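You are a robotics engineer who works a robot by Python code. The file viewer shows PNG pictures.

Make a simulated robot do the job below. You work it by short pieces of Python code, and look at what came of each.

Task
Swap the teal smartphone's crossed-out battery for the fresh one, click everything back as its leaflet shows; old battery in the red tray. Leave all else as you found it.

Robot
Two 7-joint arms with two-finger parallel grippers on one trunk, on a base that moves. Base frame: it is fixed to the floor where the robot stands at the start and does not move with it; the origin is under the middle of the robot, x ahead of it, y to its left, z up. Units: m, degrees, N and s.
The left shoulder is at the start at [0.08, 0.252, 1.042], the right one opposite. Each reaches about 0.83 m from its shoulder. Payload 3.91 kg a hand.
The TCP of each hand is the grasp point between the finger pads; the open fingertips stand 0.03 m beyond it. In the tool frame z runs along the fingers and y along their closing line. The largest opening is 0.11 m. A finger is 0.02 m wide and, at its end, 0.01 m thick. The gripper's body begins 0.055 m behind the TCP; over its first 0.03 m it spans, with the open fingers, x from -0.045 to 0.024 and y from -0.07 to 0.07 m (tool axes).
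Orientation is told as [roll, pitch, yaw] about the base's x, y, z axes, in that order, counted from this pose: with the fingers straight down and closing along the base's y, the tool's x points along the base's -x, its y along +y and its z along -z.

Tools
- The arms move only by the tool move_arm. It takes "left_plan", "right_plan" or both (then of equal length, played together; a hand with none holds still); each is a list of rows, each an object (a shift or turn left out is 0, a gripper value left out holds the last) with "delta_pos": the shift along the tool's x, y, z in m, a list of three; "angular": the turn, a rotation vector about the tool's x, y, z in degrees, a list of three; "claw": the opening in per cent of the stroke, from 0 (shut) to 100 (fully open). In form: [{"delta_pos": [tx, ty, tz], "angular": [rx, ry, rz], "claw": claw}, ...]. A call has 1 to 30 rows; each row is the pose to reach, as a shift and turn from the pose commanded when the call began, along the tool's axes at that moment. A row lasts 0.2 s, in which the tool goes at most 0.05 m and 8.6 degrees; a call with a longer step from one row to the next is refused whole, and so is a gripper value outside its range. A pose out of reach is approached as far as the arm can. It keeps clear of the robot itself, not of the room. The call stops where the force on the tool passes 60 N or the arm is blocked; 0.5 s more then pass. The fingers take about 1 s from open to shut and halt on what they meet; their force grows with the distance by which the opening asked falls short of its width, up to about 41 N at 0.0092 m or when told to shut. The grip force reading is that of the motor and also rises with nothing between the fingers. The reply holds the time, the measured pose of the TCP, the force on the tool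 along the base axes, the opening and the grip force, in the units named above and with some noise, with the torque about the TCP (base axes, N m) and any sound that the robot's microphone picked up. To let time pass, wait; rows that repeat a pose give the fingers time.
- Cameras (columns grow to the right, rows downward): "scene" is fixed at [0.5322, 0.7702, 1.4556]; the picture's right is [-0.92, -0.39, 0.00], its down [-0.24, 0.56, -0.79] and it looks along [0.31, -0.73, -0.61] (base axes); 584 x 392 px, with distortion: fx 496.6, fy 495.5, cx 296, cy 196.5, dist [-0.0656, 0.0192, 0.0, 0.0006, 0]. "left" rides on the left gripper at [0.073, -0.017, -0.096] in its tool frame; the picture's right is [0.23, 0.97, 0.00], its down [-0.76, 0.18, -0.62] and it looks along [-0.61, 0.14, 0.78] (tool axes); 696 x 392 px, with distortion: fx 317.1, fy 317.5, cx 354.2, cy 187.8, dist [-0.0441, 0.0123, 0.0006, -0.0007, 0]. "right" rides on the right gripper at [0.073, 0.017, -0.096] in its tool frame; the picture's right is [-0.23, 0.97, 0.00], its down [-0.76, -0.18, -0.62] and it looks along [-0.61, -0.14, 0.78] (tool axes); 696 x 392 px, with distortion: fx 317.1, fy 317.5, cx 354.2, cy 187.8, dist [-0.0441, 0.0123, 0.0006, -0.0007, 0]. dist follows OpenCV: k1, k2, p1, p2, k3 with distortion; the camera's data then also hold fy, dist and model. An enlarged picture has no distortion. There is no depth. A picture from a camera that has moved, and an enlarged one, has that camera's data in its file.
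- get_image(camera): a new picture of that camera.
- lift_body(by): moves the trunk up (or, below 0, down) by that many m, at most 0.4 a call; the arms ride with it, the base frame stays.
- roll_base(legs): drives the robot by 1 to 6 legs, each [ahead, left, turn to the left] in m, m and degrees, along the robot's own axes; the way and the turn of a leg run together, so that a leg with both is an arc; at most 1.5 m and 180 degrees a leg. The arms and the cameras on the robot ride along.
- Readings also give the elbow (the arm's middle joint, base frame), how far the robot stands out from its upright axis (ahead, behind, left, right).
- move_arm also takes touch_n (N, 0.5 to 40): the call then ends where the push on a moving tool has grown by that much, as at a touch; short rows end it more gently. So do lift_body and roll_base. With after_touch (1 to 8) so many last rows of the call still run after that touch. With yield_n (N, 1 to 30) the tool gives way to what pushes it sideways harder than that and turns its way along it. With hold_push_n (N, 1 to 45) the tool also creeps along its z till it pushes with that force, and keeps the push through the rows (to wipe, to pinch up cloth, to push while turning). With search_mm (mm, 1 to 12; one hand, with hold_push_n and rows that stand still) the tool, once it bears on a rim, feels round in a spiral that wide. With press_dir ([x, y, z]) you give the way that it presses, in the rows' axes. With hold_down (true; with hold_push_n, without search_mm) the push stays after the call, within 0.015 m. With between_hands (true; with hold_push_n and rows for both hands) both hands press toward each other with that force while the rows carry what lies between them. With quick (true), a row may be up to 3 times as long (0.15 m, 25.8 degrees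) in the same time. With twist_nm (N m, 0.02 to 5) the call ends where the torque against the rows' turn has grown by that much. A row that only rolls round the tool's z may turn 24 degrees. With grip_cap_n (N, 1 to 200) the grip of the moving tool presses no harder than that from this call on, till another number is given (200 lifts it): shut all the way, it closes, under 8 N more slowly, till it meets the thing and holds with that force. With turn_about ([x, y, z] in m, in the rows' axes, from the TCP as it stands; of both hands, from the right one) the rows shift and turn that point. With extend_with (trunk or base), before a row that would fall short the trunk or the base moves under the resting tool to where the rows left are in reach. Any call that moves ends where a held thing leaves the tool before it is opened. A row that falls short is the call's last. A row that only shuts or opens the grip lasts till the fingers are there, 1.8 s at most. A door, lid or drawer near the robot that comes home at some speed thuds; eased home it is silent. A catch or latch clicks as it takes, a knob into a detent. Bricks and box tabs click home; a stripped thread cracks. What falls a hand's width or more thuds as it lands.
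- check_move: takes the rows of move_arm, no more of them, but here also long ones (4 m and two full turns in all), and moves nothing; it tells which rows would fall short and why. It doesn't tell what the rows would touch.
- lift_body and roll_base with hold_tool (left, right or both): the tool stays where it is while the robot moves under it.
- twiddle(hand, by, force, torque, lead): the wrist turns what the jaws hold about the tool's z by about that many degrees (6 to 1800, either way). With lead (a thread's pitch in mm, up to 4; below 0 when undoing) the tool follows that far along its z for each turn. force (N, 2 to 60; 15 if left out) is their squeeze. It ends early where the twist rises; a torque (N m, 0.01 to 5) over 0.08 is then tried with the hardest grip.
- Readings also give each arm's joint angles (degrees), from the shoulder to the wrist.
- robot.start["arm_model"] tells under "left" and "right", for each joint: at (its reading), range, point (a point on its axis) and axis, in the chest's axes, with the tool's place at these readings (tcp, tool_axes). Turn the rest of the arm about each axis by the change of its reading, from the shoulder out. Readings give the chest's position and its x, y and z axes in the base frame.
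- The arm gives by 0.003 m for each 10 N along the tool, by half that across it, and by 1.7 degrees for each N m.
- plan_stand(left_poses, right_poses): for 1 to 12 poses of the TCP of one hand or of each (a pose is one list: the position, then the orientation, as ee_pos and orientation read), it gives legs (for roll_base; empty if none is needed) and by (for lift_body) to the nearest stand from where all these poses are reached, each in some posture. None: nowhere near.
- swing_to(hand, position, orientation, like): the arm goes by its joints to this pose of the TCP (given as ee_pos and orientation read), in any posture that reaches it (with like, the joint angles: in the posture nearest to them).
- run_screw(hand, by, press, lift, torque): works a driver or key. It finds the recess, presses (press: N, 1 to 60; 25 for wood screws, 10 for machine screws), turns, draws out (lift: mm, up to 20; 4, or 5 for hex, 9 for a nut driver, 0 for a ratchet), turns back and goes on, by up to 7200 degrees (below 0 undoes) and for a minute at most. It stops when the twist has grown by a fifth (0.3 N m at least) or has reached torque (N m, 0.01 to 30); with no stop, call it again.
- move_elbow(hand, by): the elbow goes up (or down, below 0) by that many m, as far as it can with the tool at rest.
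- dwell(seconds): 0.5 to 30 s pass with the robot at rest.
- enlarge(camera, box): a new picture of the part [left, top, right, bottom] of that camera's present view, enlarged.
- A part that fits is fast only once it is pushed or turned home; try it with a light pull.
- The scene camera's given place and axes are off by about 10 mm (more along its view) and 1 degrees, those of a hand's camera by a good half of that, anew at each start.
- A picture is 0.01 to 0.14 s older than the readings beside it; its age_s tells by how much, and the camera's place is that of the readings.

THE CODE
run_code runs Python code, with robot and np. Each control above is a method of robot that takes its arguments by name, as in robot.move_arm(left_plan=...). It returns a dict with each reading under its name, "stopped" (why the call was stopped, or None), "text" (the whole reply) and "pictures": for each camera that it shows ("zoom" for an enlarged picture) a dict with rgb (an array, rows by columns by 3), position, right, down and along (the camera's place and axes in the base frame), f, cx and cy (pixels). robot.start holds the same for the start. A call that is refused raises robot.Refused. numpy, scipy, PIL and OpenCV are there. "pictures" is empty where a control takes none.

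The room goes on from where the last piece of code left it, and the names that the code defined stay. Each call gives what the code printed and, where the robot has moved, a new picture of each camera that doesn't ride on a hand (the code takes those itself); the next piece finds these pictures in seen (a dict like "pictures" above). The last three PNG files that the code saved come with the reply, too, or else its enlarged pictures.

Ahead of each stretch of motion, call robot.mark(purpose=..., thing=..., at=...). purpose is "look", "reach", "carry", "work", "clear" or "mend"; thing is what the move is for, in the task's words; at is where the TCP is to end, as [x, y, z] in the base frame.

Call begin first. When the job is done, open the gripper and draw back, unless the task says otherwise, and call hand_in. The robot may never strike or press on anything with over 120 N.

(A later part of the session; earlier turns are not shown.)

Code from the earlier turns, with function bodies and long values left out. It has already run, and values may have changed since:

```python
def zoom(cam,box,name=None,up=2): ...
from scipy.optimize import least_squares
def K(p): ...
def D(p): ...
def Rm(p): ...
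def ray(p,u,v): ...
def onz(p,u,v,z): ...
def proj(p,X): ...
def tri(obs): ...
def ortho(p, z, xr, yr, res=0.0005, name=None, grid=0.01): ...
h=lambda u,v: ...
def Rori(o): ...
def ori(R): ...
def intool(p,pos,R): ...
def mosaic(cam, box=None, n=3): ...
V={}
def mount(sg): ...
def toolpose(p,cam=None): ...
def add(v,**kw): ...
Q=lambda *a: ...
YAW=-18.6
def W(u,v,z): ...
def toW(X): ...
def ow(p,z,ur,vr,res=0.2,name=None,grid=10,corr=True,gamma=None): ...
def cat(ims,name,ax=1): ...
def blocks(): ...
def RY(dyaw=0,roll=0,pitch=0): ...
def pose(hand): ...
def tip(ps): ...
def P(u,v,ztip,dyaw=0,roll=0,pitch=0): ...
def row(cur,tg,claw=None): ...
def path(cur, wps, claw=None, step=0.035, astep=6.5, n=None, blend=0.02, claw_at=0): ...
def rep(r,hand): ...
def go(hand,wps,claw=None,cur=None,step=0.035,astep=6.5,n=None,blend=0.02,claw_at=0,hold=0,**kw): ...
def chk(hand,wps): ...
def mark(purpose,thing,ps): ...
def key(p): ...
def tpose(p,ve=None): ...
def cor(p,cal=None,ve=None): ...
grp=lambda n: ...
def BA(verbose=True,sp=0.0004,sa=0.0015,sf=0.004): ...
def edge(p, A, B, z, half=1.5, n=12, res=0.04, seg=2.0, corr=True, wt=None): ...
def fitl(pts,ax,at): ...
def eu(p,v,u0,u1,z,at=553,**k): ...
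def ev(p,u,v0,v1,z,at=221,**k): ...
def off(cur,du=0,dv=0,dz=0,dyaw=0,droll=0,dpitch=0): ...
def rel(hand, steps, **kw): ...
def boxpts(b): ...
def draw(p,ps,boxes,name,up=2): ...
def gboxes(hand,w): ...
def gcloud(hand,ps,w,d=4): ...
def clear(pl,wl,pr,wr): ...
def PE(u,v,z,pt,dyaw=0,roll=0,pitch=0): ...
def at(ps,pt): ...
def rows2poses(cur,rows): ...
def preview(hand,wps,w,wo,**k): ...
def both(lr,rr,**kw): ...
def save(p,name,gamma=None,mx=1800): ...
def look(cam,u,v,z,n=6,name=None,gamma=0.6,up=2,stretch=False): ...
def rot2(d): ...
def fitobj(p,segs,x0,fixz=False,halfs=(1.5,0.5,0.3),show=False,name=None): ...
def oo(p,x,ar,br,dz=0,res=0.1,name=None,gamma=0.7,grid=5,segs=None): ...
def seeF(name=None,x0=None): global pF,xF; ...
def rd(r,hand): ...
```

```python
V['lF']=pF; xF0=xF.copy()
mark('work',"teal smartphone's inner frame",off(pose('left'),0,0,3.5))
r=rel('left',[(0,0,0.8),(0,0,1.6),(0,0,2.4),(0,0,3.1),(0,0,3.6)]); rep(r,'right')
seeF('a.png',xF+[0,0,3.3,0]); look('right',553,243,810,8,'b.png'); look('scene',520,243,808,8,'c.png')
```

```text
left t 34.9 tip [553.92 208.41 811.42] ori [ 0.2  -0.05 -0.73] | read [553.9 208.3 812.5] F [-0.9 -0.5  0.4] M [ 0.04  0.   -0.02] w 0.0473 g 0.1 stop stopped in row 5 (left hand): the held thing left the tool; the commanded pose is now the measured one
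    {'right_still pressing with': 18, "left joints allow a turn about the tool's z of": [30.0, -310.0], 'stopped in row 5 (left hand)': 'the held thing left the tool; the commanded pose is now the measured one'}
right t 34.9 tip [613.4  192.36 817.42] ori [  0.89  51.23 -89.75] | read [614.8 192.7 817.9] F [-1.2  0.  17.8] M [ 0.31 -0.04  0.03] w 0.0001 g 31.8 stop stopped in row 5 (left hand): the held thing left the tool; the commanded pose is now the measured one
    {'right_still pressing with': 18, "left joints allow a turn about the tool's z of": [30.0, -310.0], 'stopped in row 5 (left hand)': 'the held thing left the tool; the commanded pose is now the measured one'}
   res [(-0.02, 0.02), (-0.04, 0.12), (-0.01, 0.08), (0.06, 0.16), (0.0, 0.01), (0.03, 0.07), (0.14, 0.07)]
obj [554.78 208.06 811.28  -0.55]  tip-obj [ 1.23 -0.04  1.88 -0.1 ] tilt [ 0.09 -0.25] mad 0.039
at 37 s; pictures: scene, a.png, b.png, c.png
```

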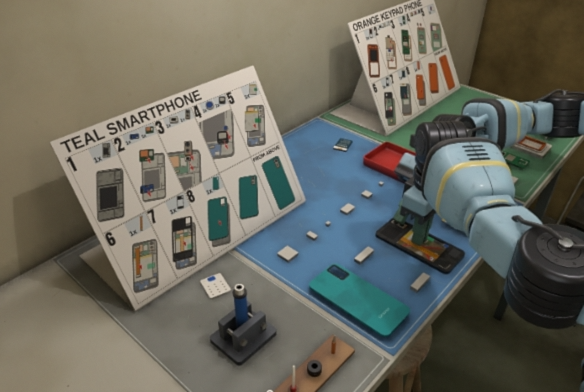

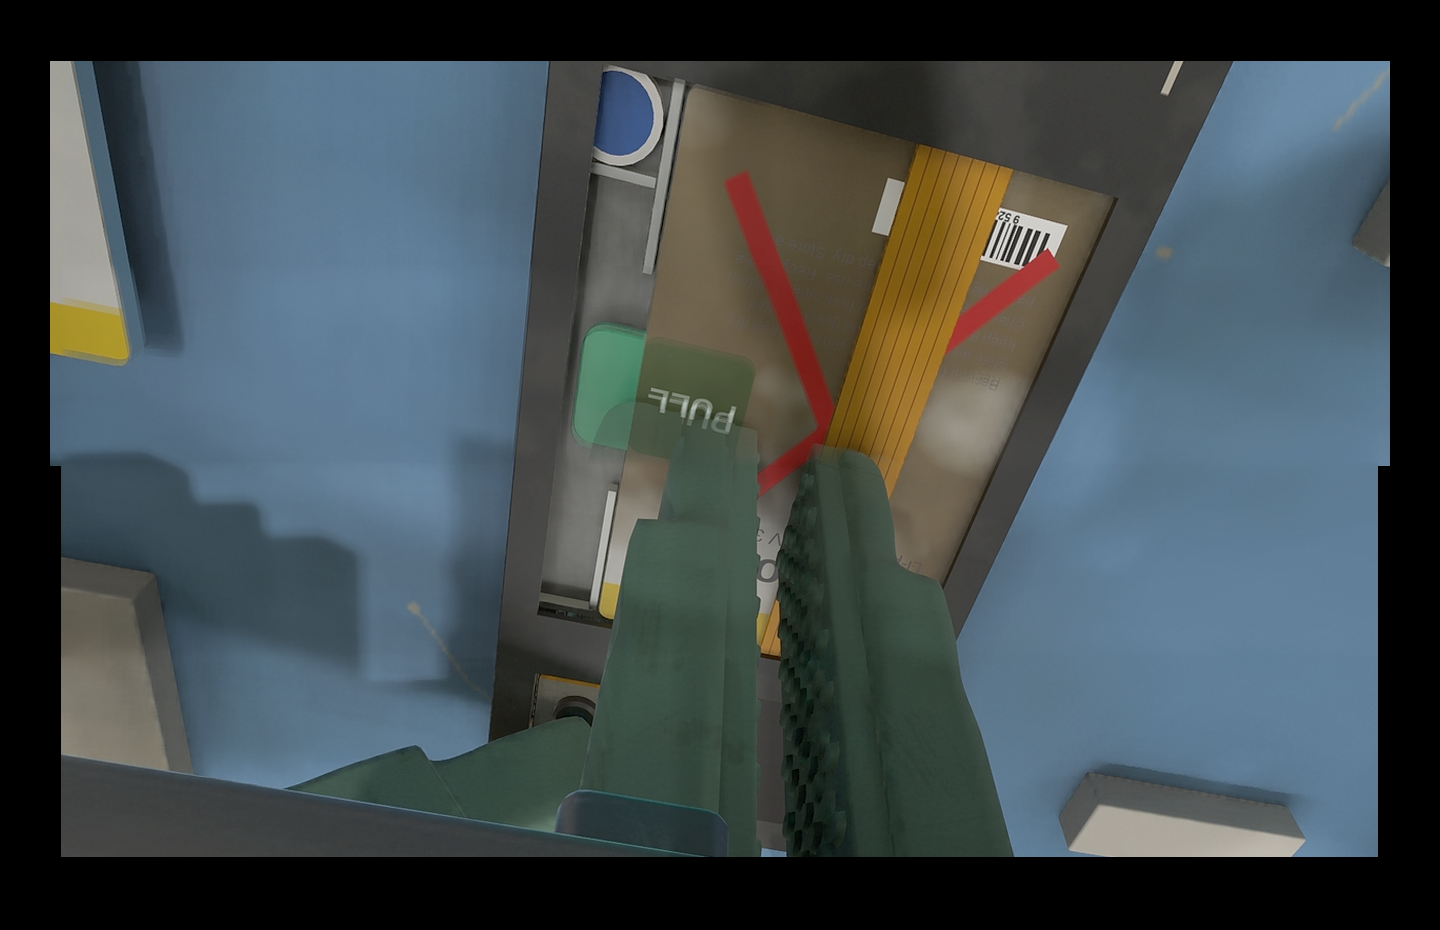

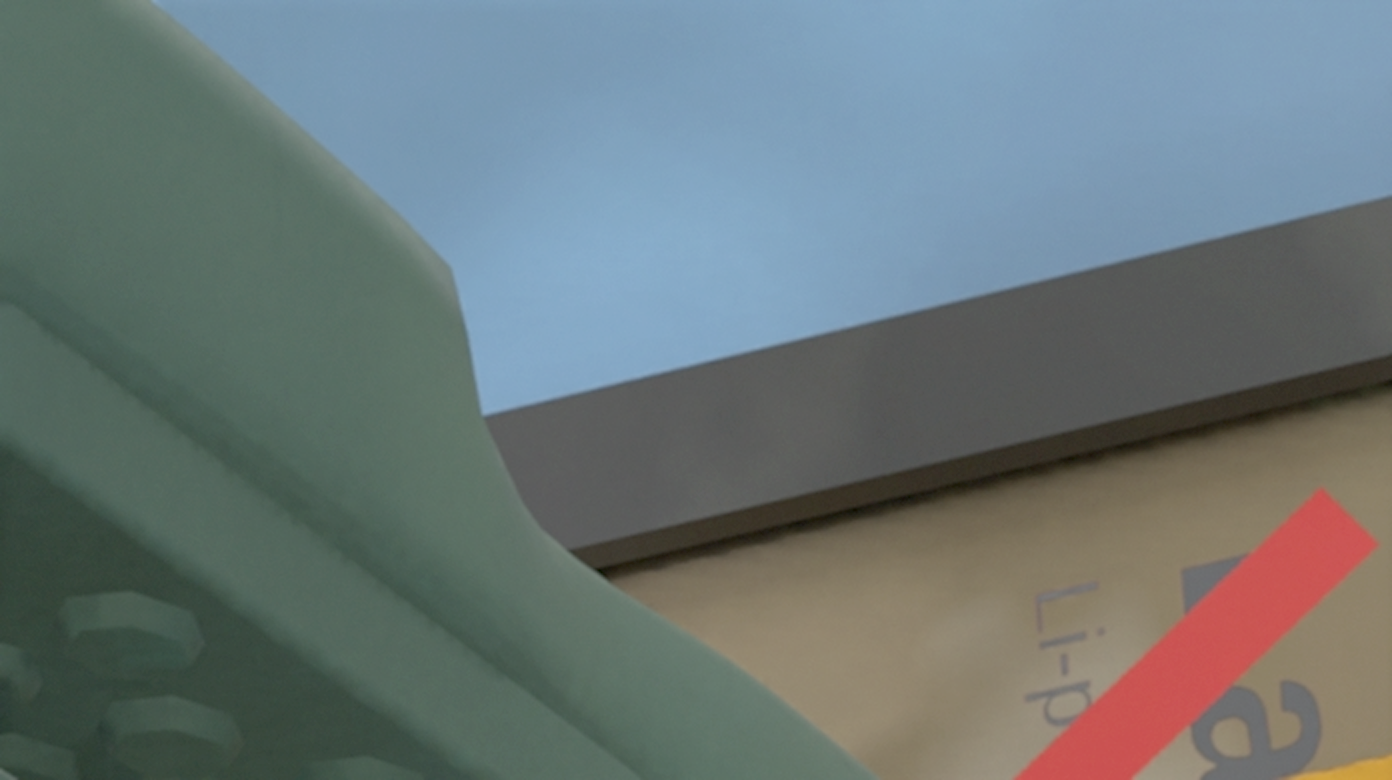

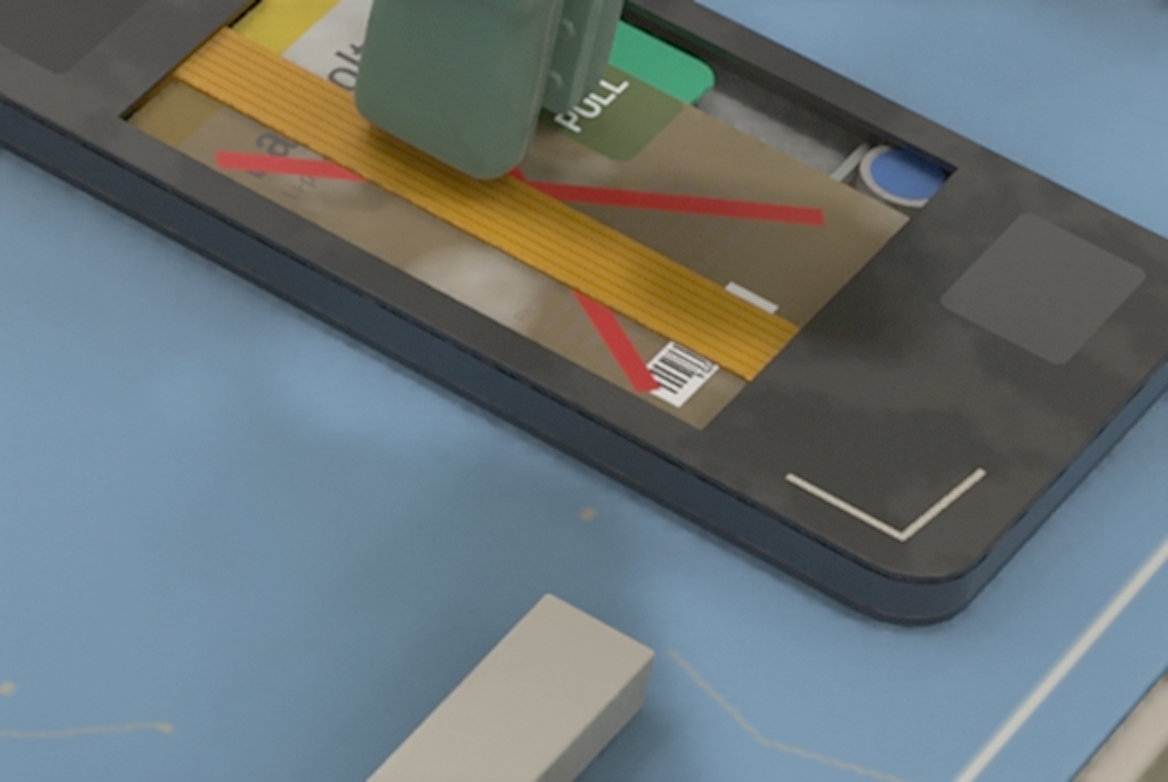

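```python
zs=zoom('scene',[380,95,520,260]); zs['cam']='scene'
draw(zs,pose('right'),gboxes('right',0)[2:4],'a.png')
draw(zs,pose('left'),gboxes('left',0)[4:6],'b.png')
pl=pose('left');pr=pose('right')
for da in(0,10,15,20): print(da,clear(off(pl,da,0,-2),80,pr,0),clear(off(pl,da,0,3),74,pr,0))
zr=robot.get_image(camera='right')['pictures']['right']; zr['cam']='right'
draw(zr,pl,[],'c.png')
seeF()
```

```text
0 (np.float64(10.3), array([570., 152., 888.]), array([569., 141., 889.])) (np.float64(11.0), array([593., 169., 961.]), array([604., 168., 963.]))
10 (np.float64(1.9), array([603., 169., 964.]), array([604., 168., 963.])) (np.float64(2.1), array([603., 169., 961.]), array([604., 168., 963.]))
15 (np.float64(1.7), array([608., 169., 964.]), array([608., 168., 963.])) (np.float64(2.0), array([608., 169., 961.]), array([608., 168., 963.]))
20 (np.float64(2.2), array([613., 169., 964.]), array([611., 168., 963.])) (np.float64(2.5), array([613., 169., 961.]), array([611., 168., 963.]))
   res [(-0.03, 0.04), (-0.18, 0.15), (-0.04, 0.08), (0.01, 0.08), (-0.0, 0.03), (0.04, 0.11), (0.15, 0.07)]
obj [554.46 208.22 810.72  -0.58]  tip-obj [ 1.55 -0.19  2.43 -0.06] tilt [ 0.09 -0.25] mad 0.054
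at 37 s; pictures: a.png, b.png, c.png
```

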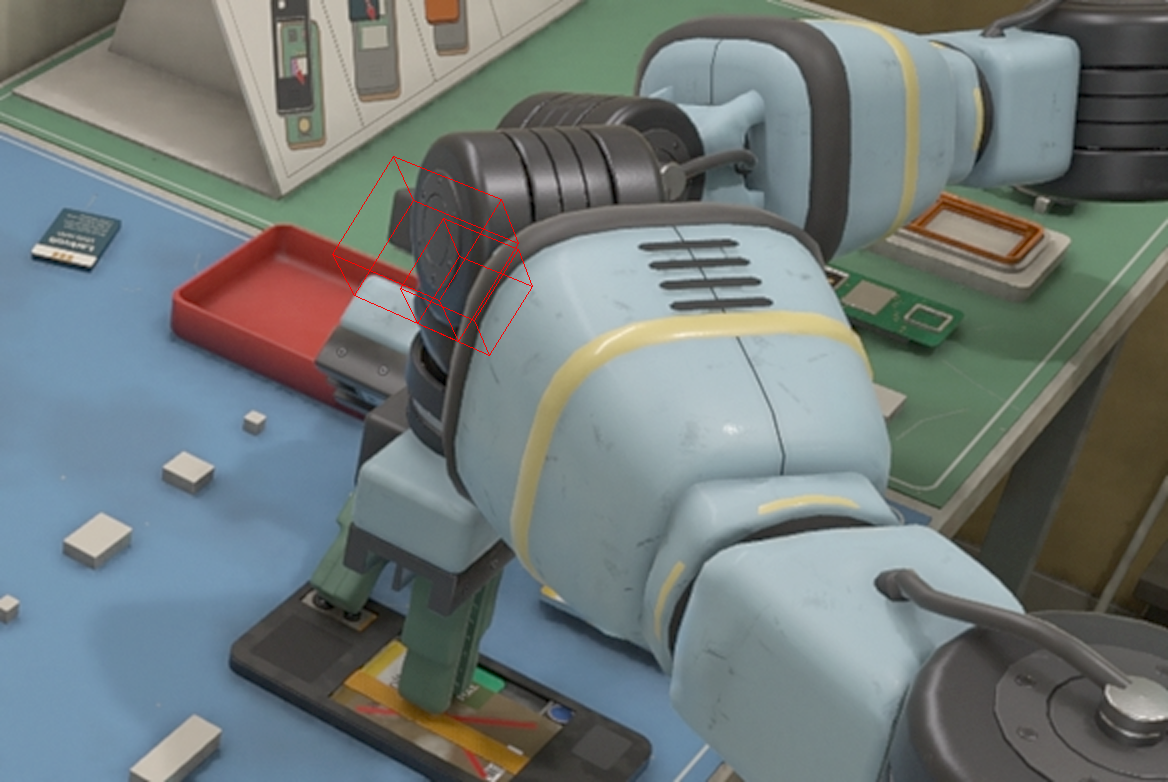

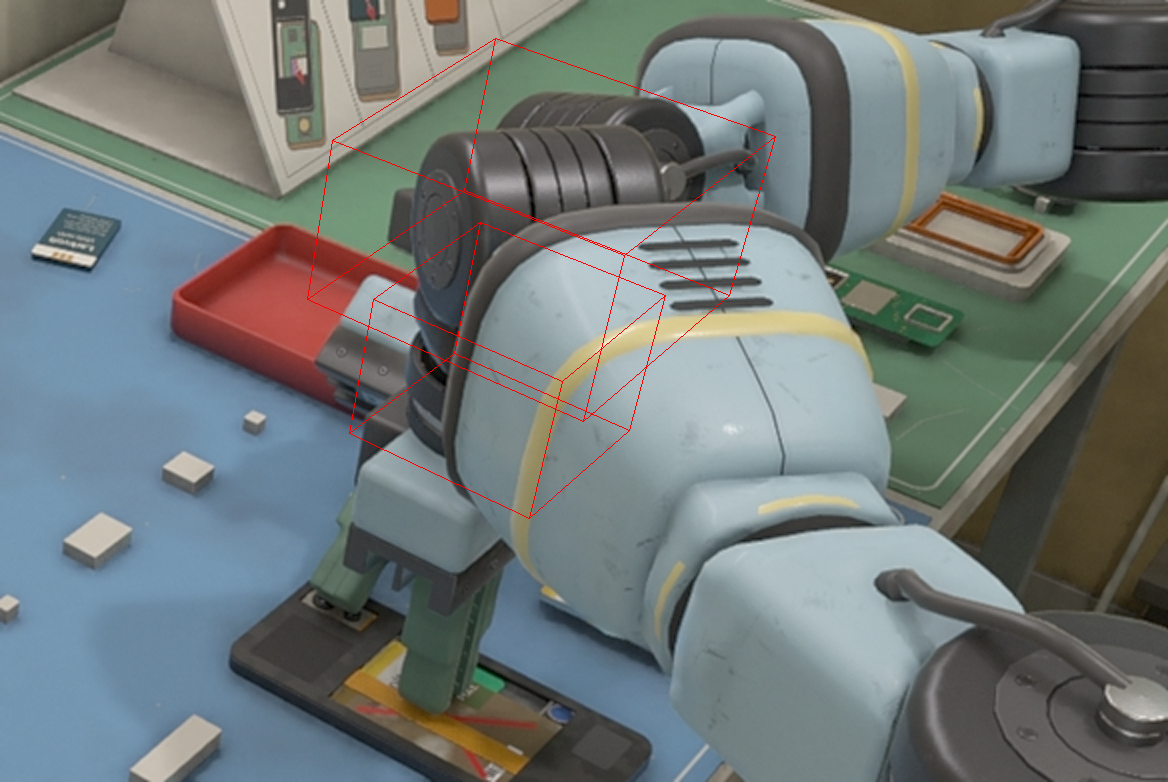

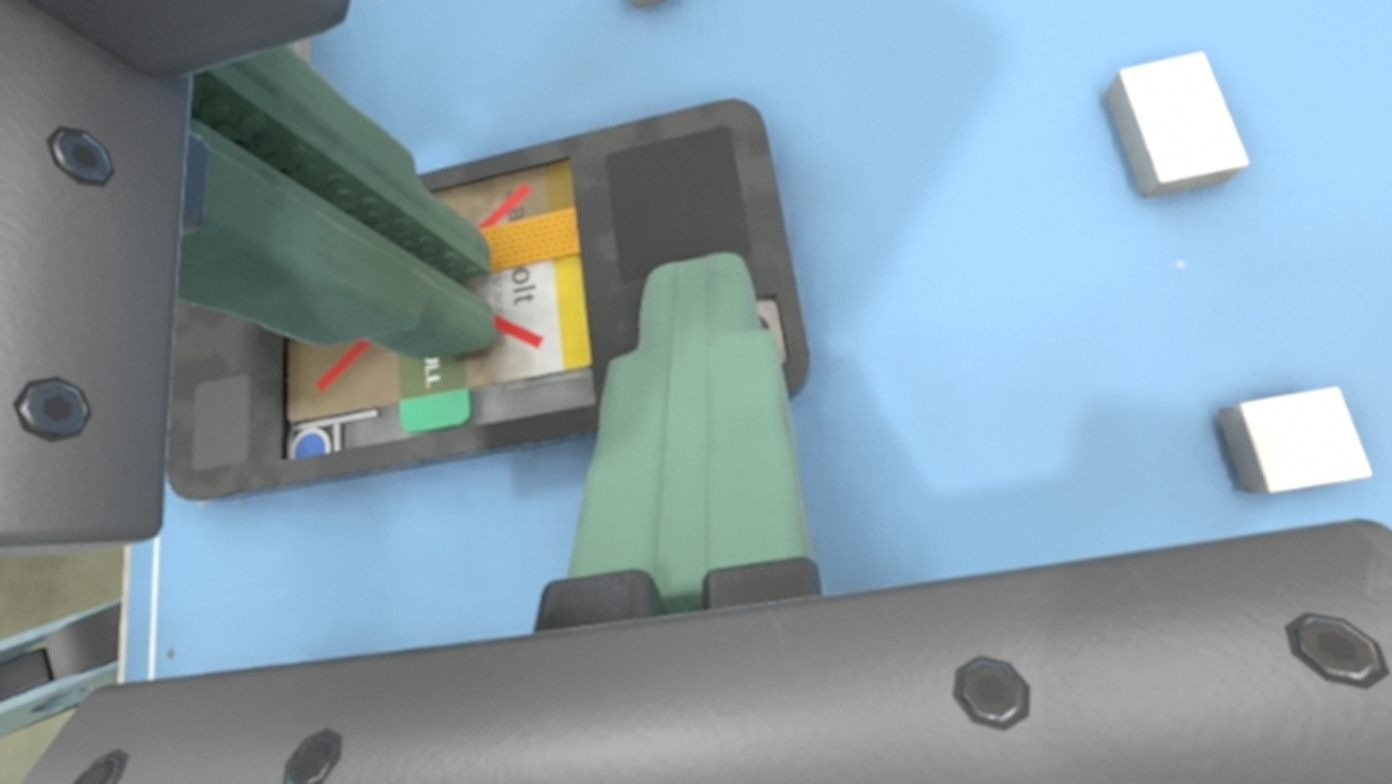

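```python
def gboxes(hand,w):
    sg=1 if hand=='left' else -1; a=w/2
    B=[((-24,24),(-55,55),(-102,-55)),((-45,-24),(-28,28),(-118,-66)),((62,94),tuple(sorted((-36*sg,0*sg))),(-124,-86)),((24,62),tuple(sorted((-22*sg,5*sg))),(-122,-92)),((-29,29),(-29,29),(-160,-100)),((-45,45),(-45,45),(-220,-160))]
    for s_ in(1,-1):
        B+=[((-10,10),tuple(sorted((s_*a,s_*(a+11)))),(10,30)),((-11,11),tuple(sorted((s_*a,s_*(a+16)))),(-45,10)),((-15,15),tuple(sorted((s_*a,s_*(a+16)))),(-70,-43))]
    return B
print(clear(off(pl,14,0,3),80,pr,0))
mark('mend',"teal smartphone's inner frame",off(pl,14,0,-3.3))
r=rel('right',[(0,0,0)]*3,hold_push_n=26,hold_down=True,press_dir=(pr[1].T@[0,0,-1]).tolist())
r=rel('left',[(2,0,0.3,0,80),(6,0,0.5),(10,0,0.5),(13,0,0.3),(14,0,0),(14,0,-1),(14,0,-2),(14,0,-2.5),(14,0,-2.7)])
FR2=[(-30,36.8,2,36.8,0),(32,36.8,66,36.8,0),(-40,-36.8,0,-36.8,0),(33,-29,33,3,0),(-46.9,-28,-46.9,-5,0),(-30,31,30,31,0),(-44,-30.83,0,-30.83,0),(80.65,0,80.65,25,0)]
seeF('a.png',xF0)
```

```text
(np.float64(10.4), array([584., 152., 889.]), array([585., 141., 889.]))
right t 37.9 tip [613.56 193.   818.39] ori [  1.29  51.69 -89.4 ] | read [614.9 192.8 817.7] F [-0.6 -0.2 25.2] M [ 0.43 -0.05 -0.01] w 0.0001 g 31.7 stop None
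    {'left_mean force': [-0.46, -0.06, -0.1], 'right_mean force': [-0.21, 0.21, 22.05], 'right_still pressing with': 26, "right joints allow a turn about the tool's z of": [200.0, -140.0]}
left t 39.8 tip [568.1  207.19 809.42] ori [ 0.18  0.02 -0.57] | read [567.6 207.1 808.6] F [-0.3 -0.1  0.5] M [0.01 0.01 0.01] w 0.0803 g 0.1 stop None
    {'right_still pressing with': 26, "left joints allow a turn about the tool's z of": [30.0, -310.0]}
   res [(-0.07, 0.02), (-0.0, 0.02), (-0.01, 0.12), (0.09, 0.03), (-0.36, 0.0), (0.02, 0.1), (0.01, 0.15), (-0.05, 0.02)]
obj [553.74 208.46 810.06  -0.46]  tip-obj [14.37 -1.15 -0.63 -0.1 ] tilt [0.18 0.02] mad 0.034
at 40 s; pictures: scene, a.png
```

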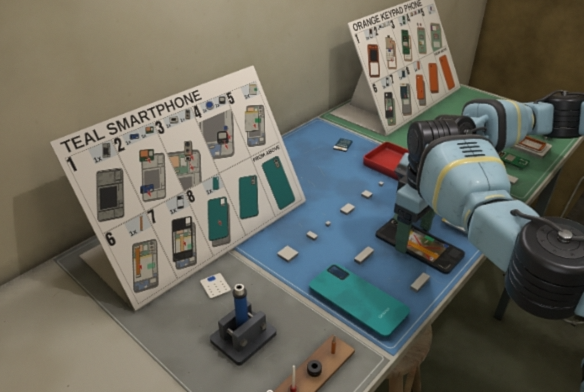

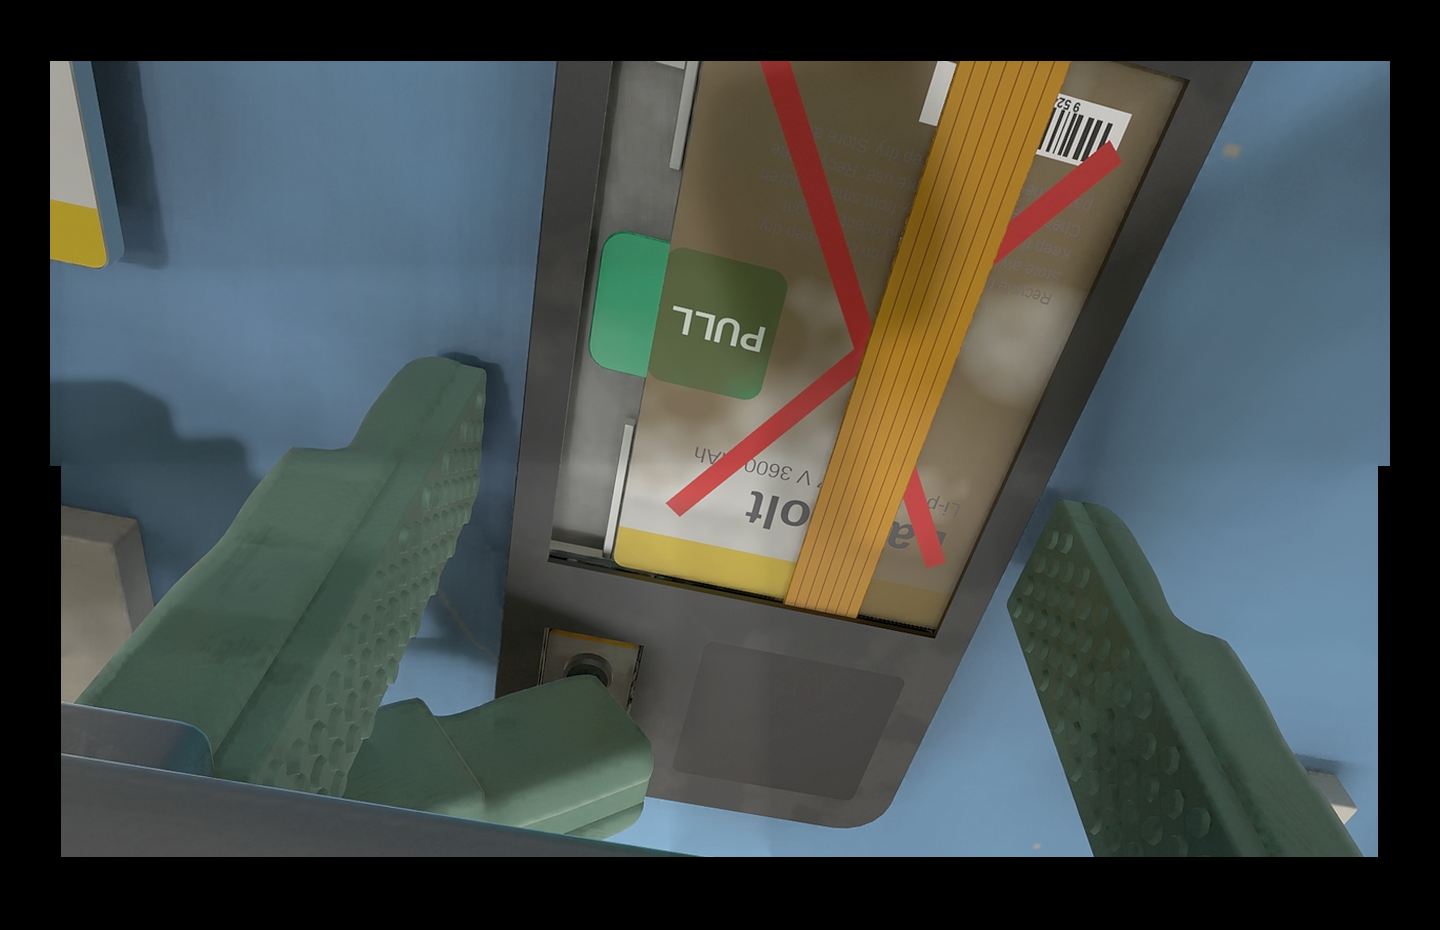

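```python
def fit6(p,segs,x0,zs=100,halfs=(1.5,0.5,0.25),show=False,ts=0.15,quiet=False):
    # x: u,v,z,yaw, rise along a (deg), rise along b (deg)
    c=cor(p,ve={}); x=np.r_[np.array(x0,float),0,0][:6]; C=toW(c['position']); z0=x[2]
    for half in halfs:
        data=[]
        for sg in segs:
            A=np.array(sg[0:2],float);B=np.array(sg[2:4],float); Rr=rot2(x[3]); z=x[2]+sg[4]
            def pj(Pp): 
                zz=z+np.radians(x[4:6])@Pp; return C[:2]+(x[:2]+Rr@Pp-C[:2])*(C[2]-z)/(C[2]-zz)
            pts=edge(c,pj(A),pj(B),z,half=half,n=max(3,int(np.linalg.norm(B-A)/2.0)),corr=False,res=0.025,seg=min(2,np.linalg.norm(B-A)/3),wt=sg[5] if len(sg)>5 else None)
            d=(B-A)/np.linalg.norm(B-A); data.append(((pts-C[:2])/(C[2]-z),A,np.array([-d[1],d[0]]),sg[4]))
        def res(y,sep=False):
            o=[]
            for sl,A,nn,dz in data:
                q=(C[:2]+sl*(C[2]-y[2]-dz)-y[:2])@rot2(y[3]); q=q-(sl@rot2(y[3]))*(q@np.radians(y[4:6]))[:,None]
                o.append((q-A)@nn)
            return o if sep else np.concatenate(o+[[(y[2]-z0)*0.1/zs],y[4:6]*(0.1/ts if half<1 else 3)])
        x=least_squares(res,x,loss='cauchy',f_scale=half/3).x
    e=res(x,True)
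    if show: print('   res',[(round(float(np.median(a)),2),round(float(a.std()),2)) for a in e])
    global REL
    if p['cam']!='scene':
        ps=toolpose(p); t=tip(ps); o=ori(ps[1])-[0,0,YAW]; q=(t[:2]-x[:2])@rot2(x[3])
        REL=np.r_[q,t[2]-x[2]-q@np.radians(x[4:6]),o[2]-x[3]]
        if not quiet: print('obj',x.round(2),' tip-obj',REL.round(2),'tilt',o[:2].round(2),'mad',np.median(np.abs(np.concatenate(e))).round(3))
    elif not quiet: print('obj',x.round(2))
    return x
def FRs(a): return [(a-46,36.8,a-13,36.8,0),(a+18,36.8,66,36.8,0),(a-50,-36.8,a-13,-36.8,0),(a+18,-36.8,42,-36.8,0),(33.05,-29,33.05,3,0),(33.05,19,33.05,29,0)]
fit6(V['lF'],FRs(0),xF0,show=True); fit6(pF,FRs(14),xF0,show=True)
```

```text
res [(-0.0, 0.01), (0.0, 0.01), (0.0, 0.09), (-0.0, 0.11), (0.0, 0.01), (-0.01, 0.01)]
obj [554.25 207.31 810.09  -0.58   0.09   0.27]  tip-obj [ 0.55  0.09 -0.52 -0.01] tilt [ 0.04 -0.2 ] mad 0.006
   res [(0.0, 0.01), (0.0, 0.02), (-0.0, 0.08), (0.14, 0.09), (0.0, 0.01), (-0.01, 0.0)]
obj [553.79 208.4  809.86  -0.42  -0.01   0.35]  tip-obj [14.32 -1.11 -0.42 -0.15] tilt [0.18 0.02] mad 0.005
at 40 s; pictures: none, as the robot has not moved
```

```python
def seeF(name='a.png',a=14,x0=None):
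    global xF,pF
    pF=mosaic('left',[130,0,560,260],3)
    if name: save(pF,name,0.7)
    xF=fit6(pF,FRs(a),(xF0 if x0 is None else x0)[:4]); return xF
r=rel('left',[(0,0.3,-0.2,0,77),(0,0.4,-0.35)])
seeF()
```

```text
left t 40.4 tip [567.66 207.66 810.41] ori [ 0.25 -0.11 -0.55] | read [567.8 206.9 809.1] F [-0.2  0.5 -0.1] M [0.03 0.02 0.  ] w 0.0773 g 0.0 stop None
    {'right_still pressing with': 26, "left joints allow a turn about the tool's z of": [30.0, -310.0]}
obj [553.26 207.95 810.8   -0.4    0.     0.4 ]  tip-obj [14.4  -0.19 -0.38 -0.15] tilt [ 0.25 -0.11] mad 0.006
at 40 s; pictures: scene, a.png
```

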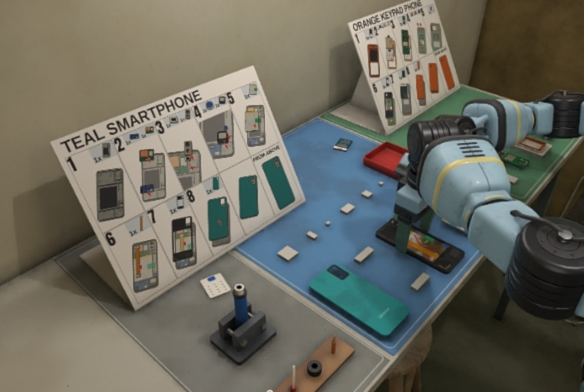

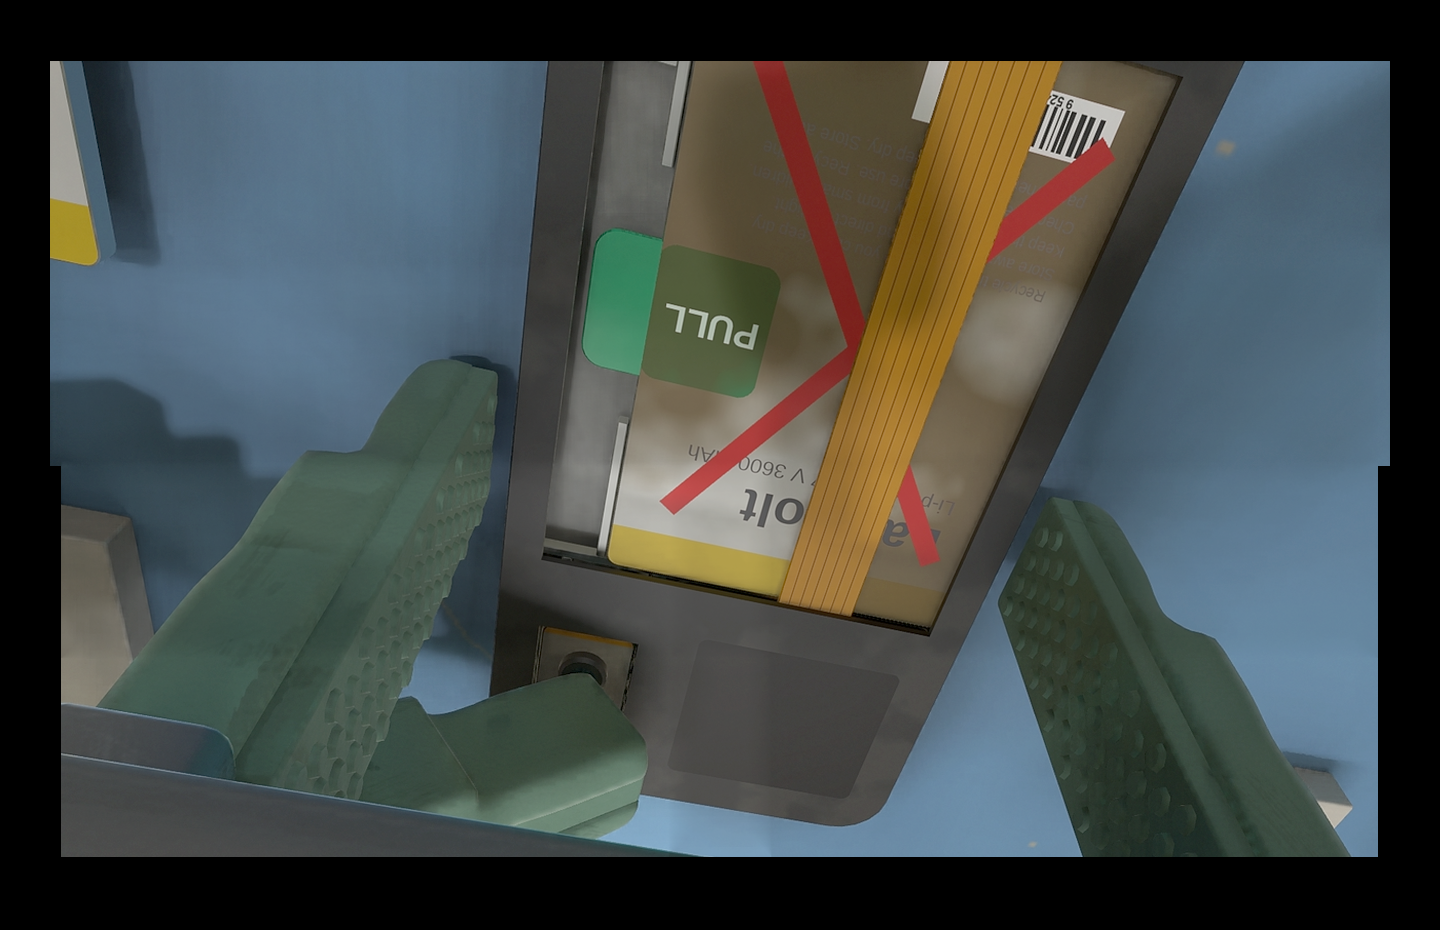

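```python
r=rel('left',[(0,0,-0.45),(0,0,-0.55,0,0)],grip_cap_n=9)
seeF(); look('right',567,243,810,8,'b.png')
```

```text
left t 41.1 tip [568.45 208.74 810.76] ori [ 0.09  0.13 -0.51] | read [567.6 207.1 809. ] F [1.  1.5 1.8] M [ 0.1  -0.02 -0.01] w 0.0731 g 7.9 stop None
    {'right_still pressing with': 26, "left joints allow a turn about the tool's z of": [30.0, -310.0]}
obj [555.44 208.09 806.79  -0.25   0.12   0.82]  tip-obj [13.    0.71  3.93 -0.27] tilt [0.09 0.13] mad 0.041
at 41 s; pictures: scene, a.png, b.png
```

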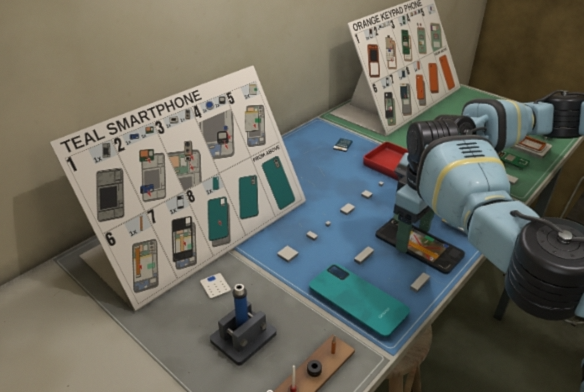

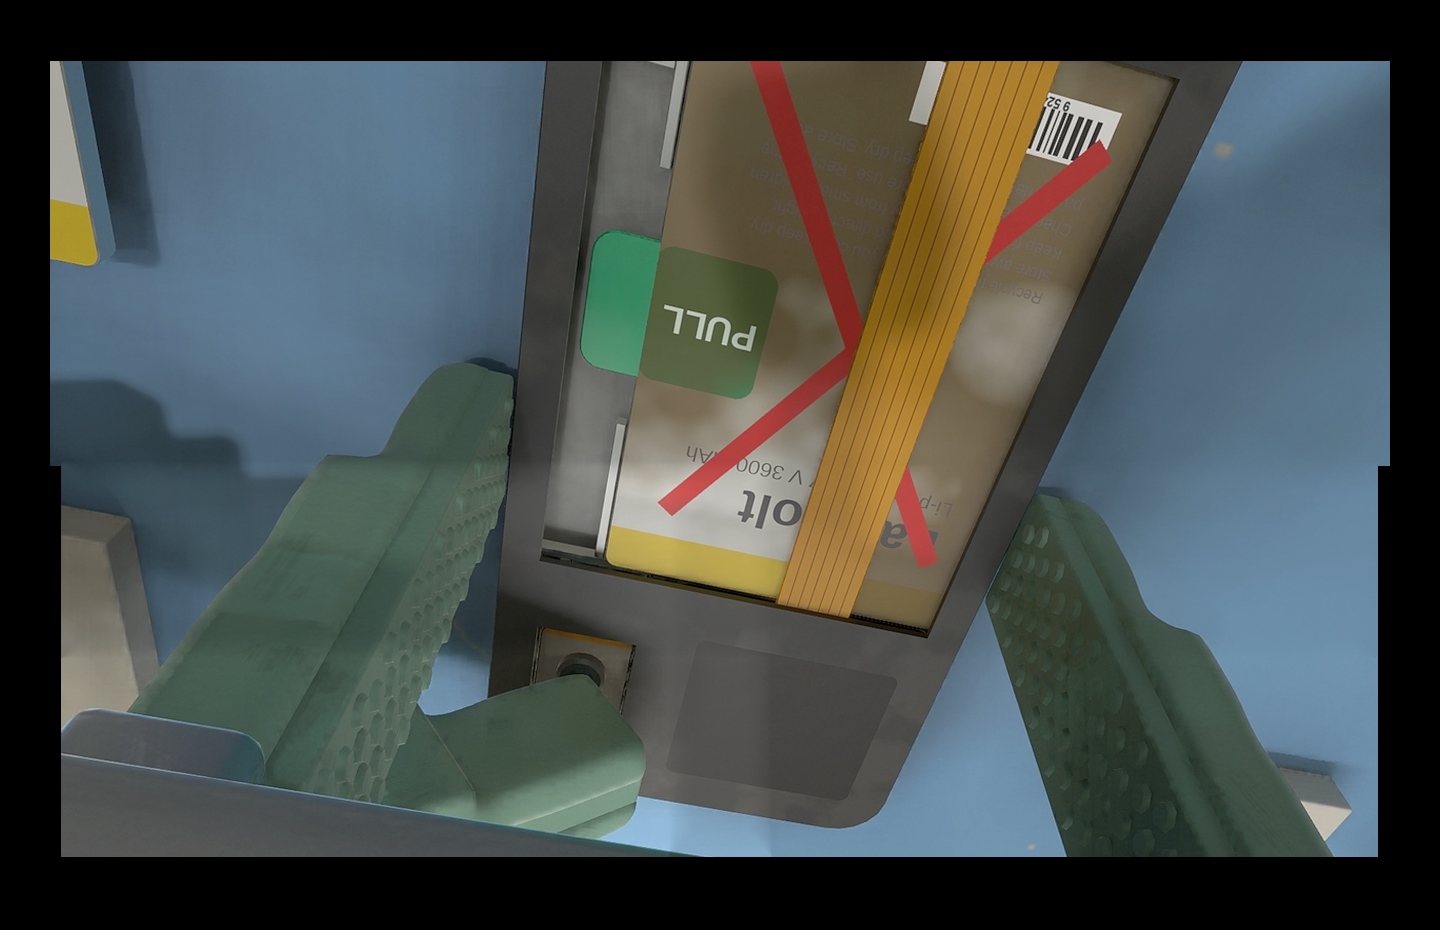

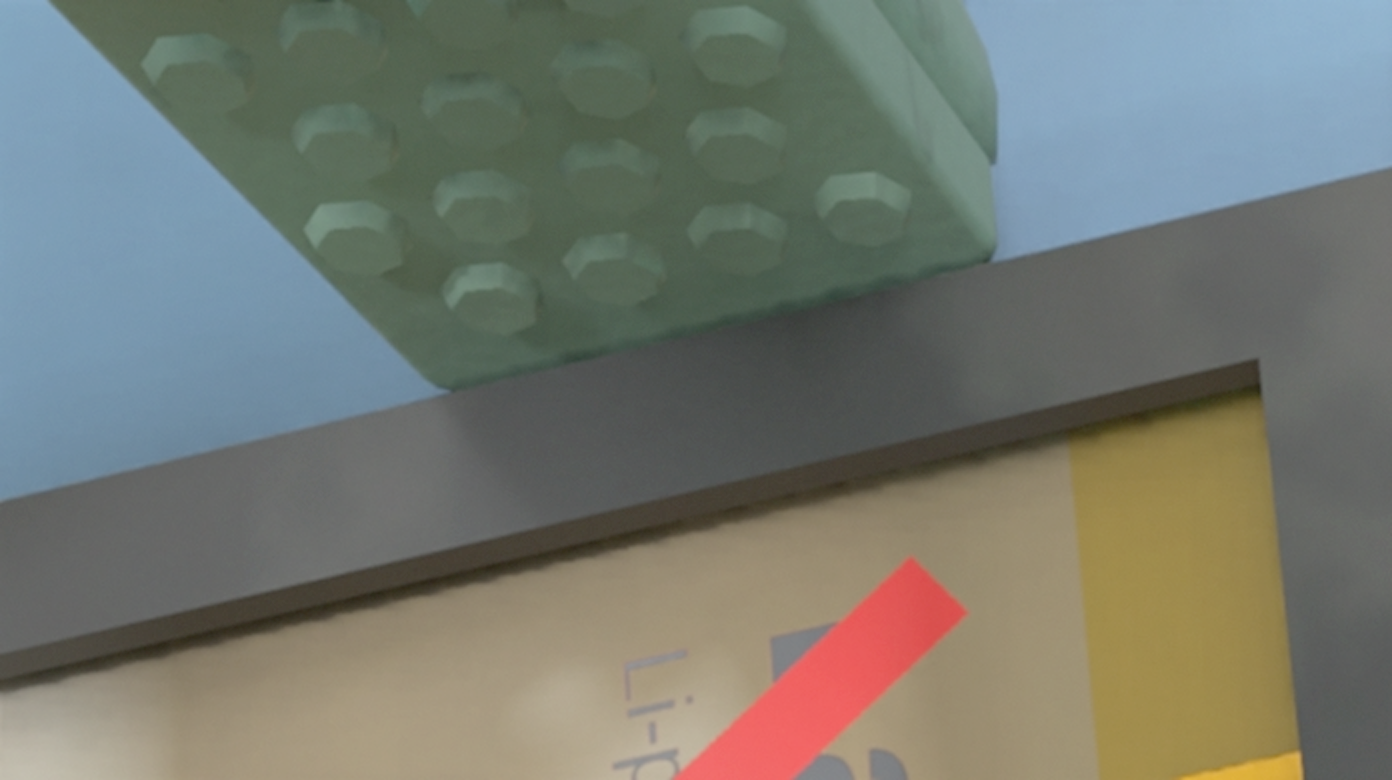

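```python
def guess(p,rel):
    ps=toolpose(p); t=tip(ps); y=ori(ps[1])[2]-YAW-rel[3]
    return np.r_[t[:2]-rot2(y)@np.array(rel[:2]),t[2]-rel[2],y]
xF=fit6(pF,FRs(14),guess(pF,[14.3,0,-0.5,-0.1]),show=True)
```

```text
res [(-0.0, 0.0), (-0.0, 0.02), (-0.0, 0.08), (0.12, 0.09), (0.0, 0.01), (-0.01, 0.0)]
obj [554.31 208.79 811.19  -0.42  -0.04   0.38]  tip-obj [14.14  0.06 -0.42 -0.1 ] tilt [0.09 0.13] mad 0.005
at 41 s; pictures: none, as the robot has not moved
```

```python
def seeF(name='a.png',a=14,rel0=(14.3,0,-0.7,-0.1)):
    global xF,pF
    pF=mosaic('left',[130,0,560,260],3)
    if name: save(pF,name,0.7)
    xF=fit6(pF,FRs(a),guess(pF,rel0)); return xF
r=rel('left',[(0,0,-0.05,0,76.5),(0,0,-0.1)])
seeF()
```

```text
left t 41.7 tip [568.66 207.28 809.7 ] ori [ 0.14  0.04 -0.52] | read [567.5 207.9 808.6] F [-0.3 -0.4 -0.7] M [-0.01  0.03 -0.01] w 0.076 g 0.1 stop None
    {'right_still pressing with': 26, "left joints allow a turn about the tool's z of": [30.0, -310.0]}
obj [554.45 208.24 810.04  -0.38   0.     0.34]  tip-obj [14.22 -0.87 -0.34 -0.14] tilt [0.14 0.04] mad 0.005
at 42 s; pictures: scene, a.png
```

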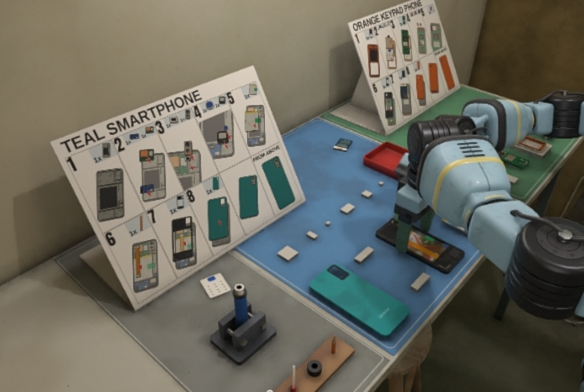

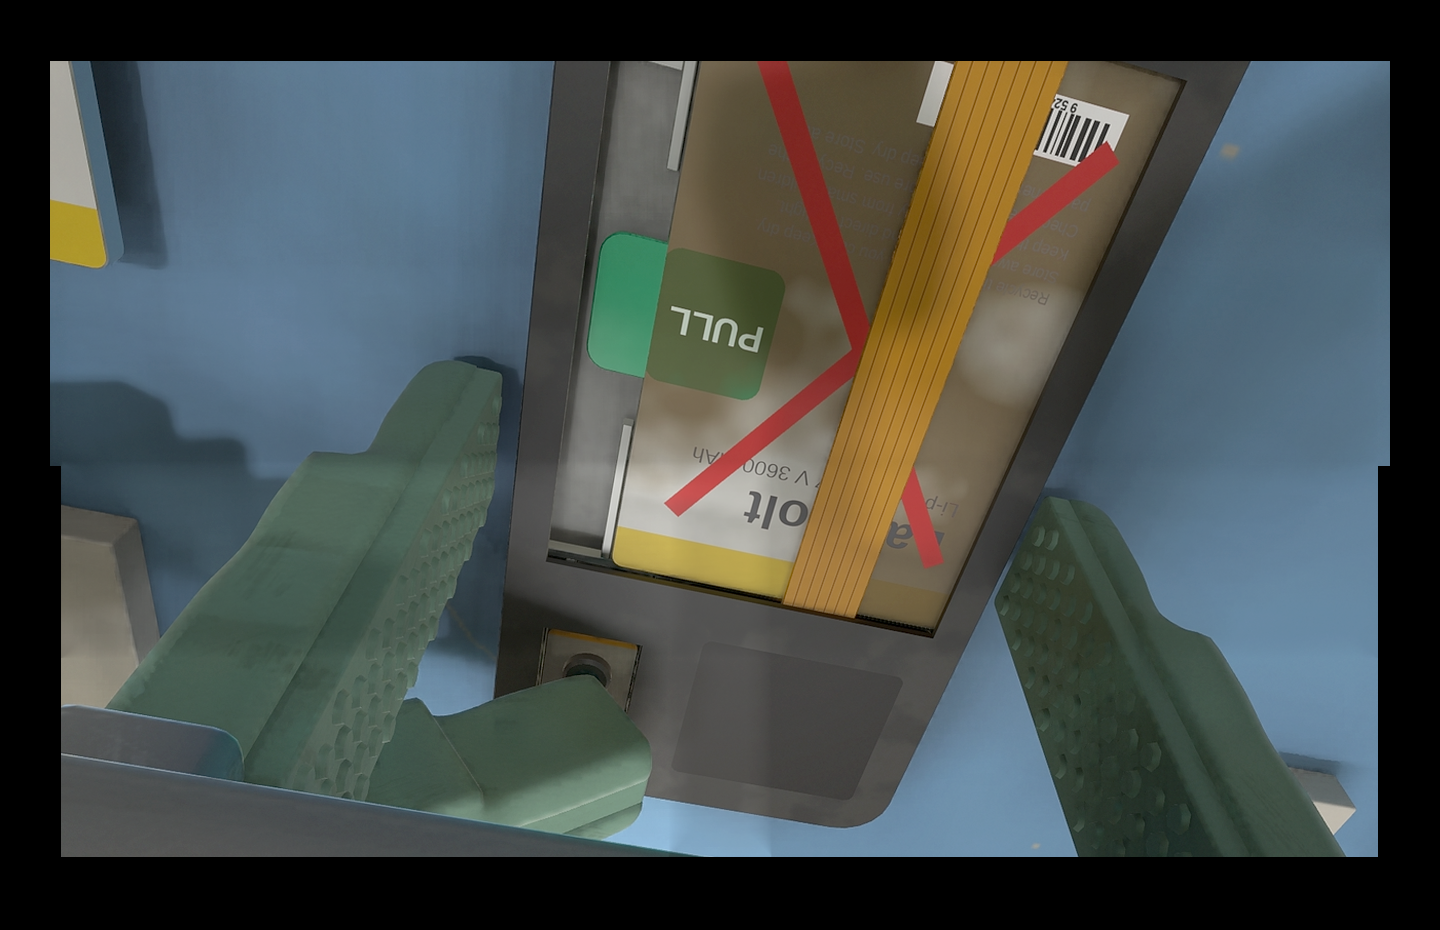

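```python
r=rel('left',[(0,0.5,-0.55)])
seeF()
```

```text
left t 42.2 tip [568.67 207.22 808.62] ori [ 0.11 -0.07 -0.52] | read [566.5 208.8 808.4] F [ 0.2 -0.3 -0.5] M [ 0.    0.   -0.01] w 0.076 g 0.1 stop None
    {'right_still pressing with': 26, "left joints allow a turn about the tool's z of": [30.0, -310.0]}
obj [554.37 207.22 810.86  -0.37   0.07   0.33]  tip-obj [14.3   0.1  -2.26 -0.16] tilt [ 0.11 -0.07] mad 0.004
at 42 s; pictures: scene, a.png
```

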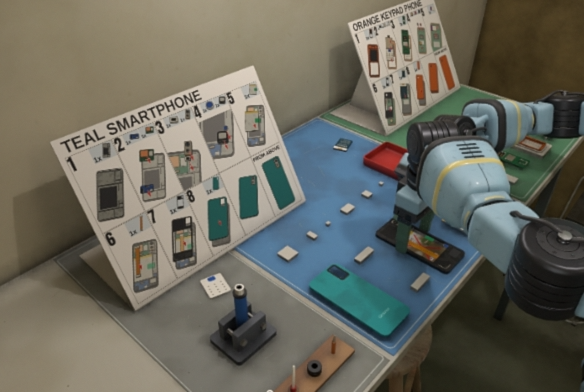

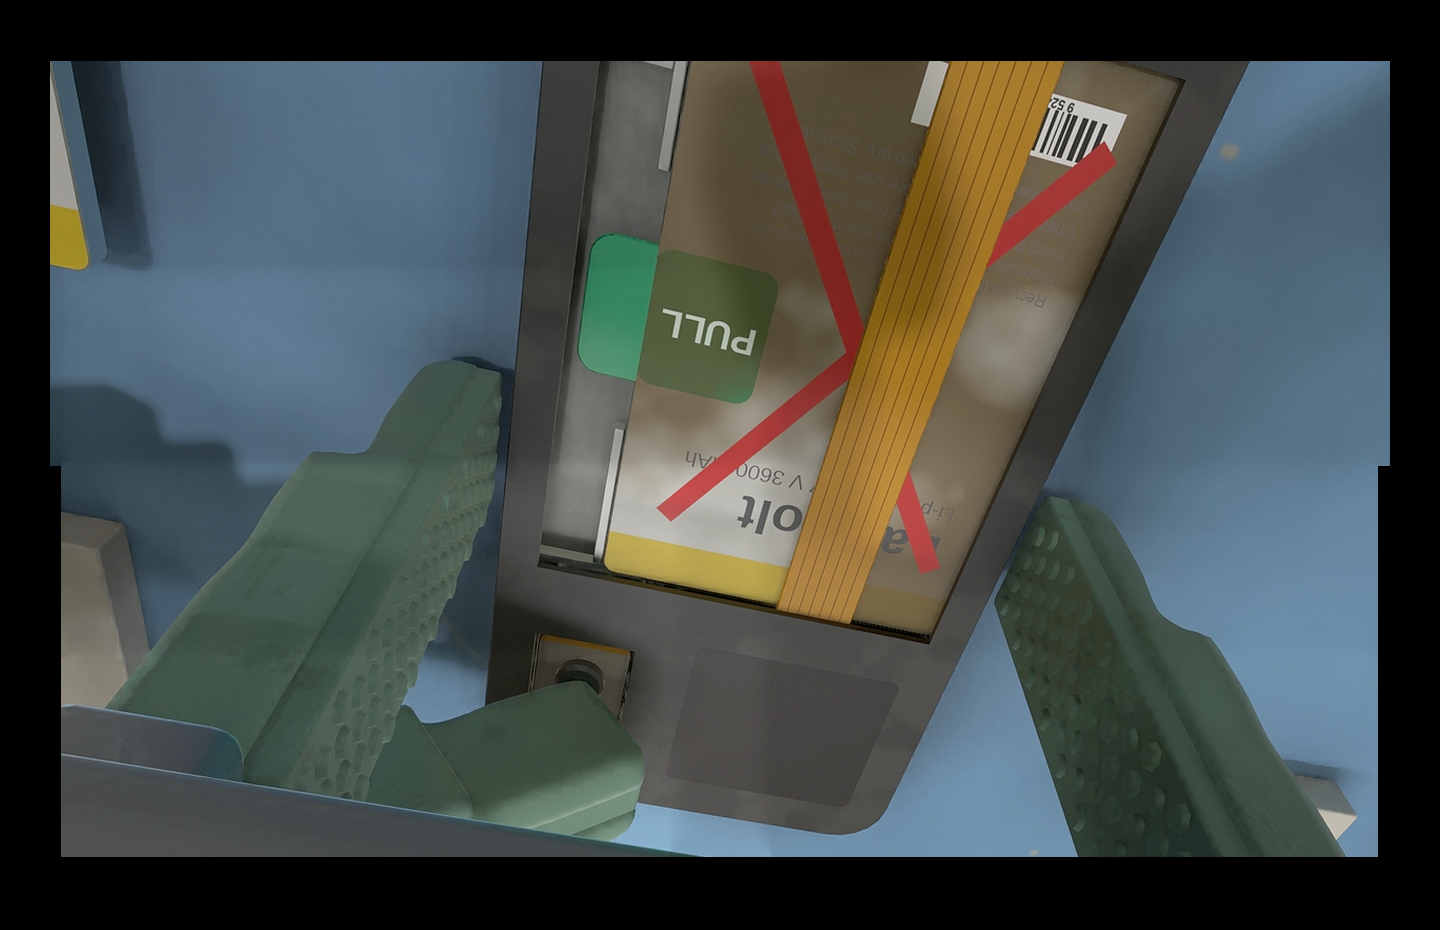

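```python
r=rel('left',[(0,0,0.6),(0,0,1.05)])
seeF()
```

```text
left t 42.7 tip [569.43 207.56 809.14] ori [ 0.08 -0.09 -0.49] | read [567.9 209.6 809.4] F [-0.2 -0.3 -0.7] M [-0.01 -0.    0.01] w 0.076 g 0.1 stop None
    {'right_still pressing with': 26, "left joints allow a turn about the tool's z of": [30.0, -310.0]}
obj [554.33 207.17 810.17  -0.31   0.     0.4 ]  tip-obj [15.1   0.47 -1.03 -0.18] tilt [ 0.08 -0.09] mad 0.01
at 43 s; pictures: scene, a.png
```

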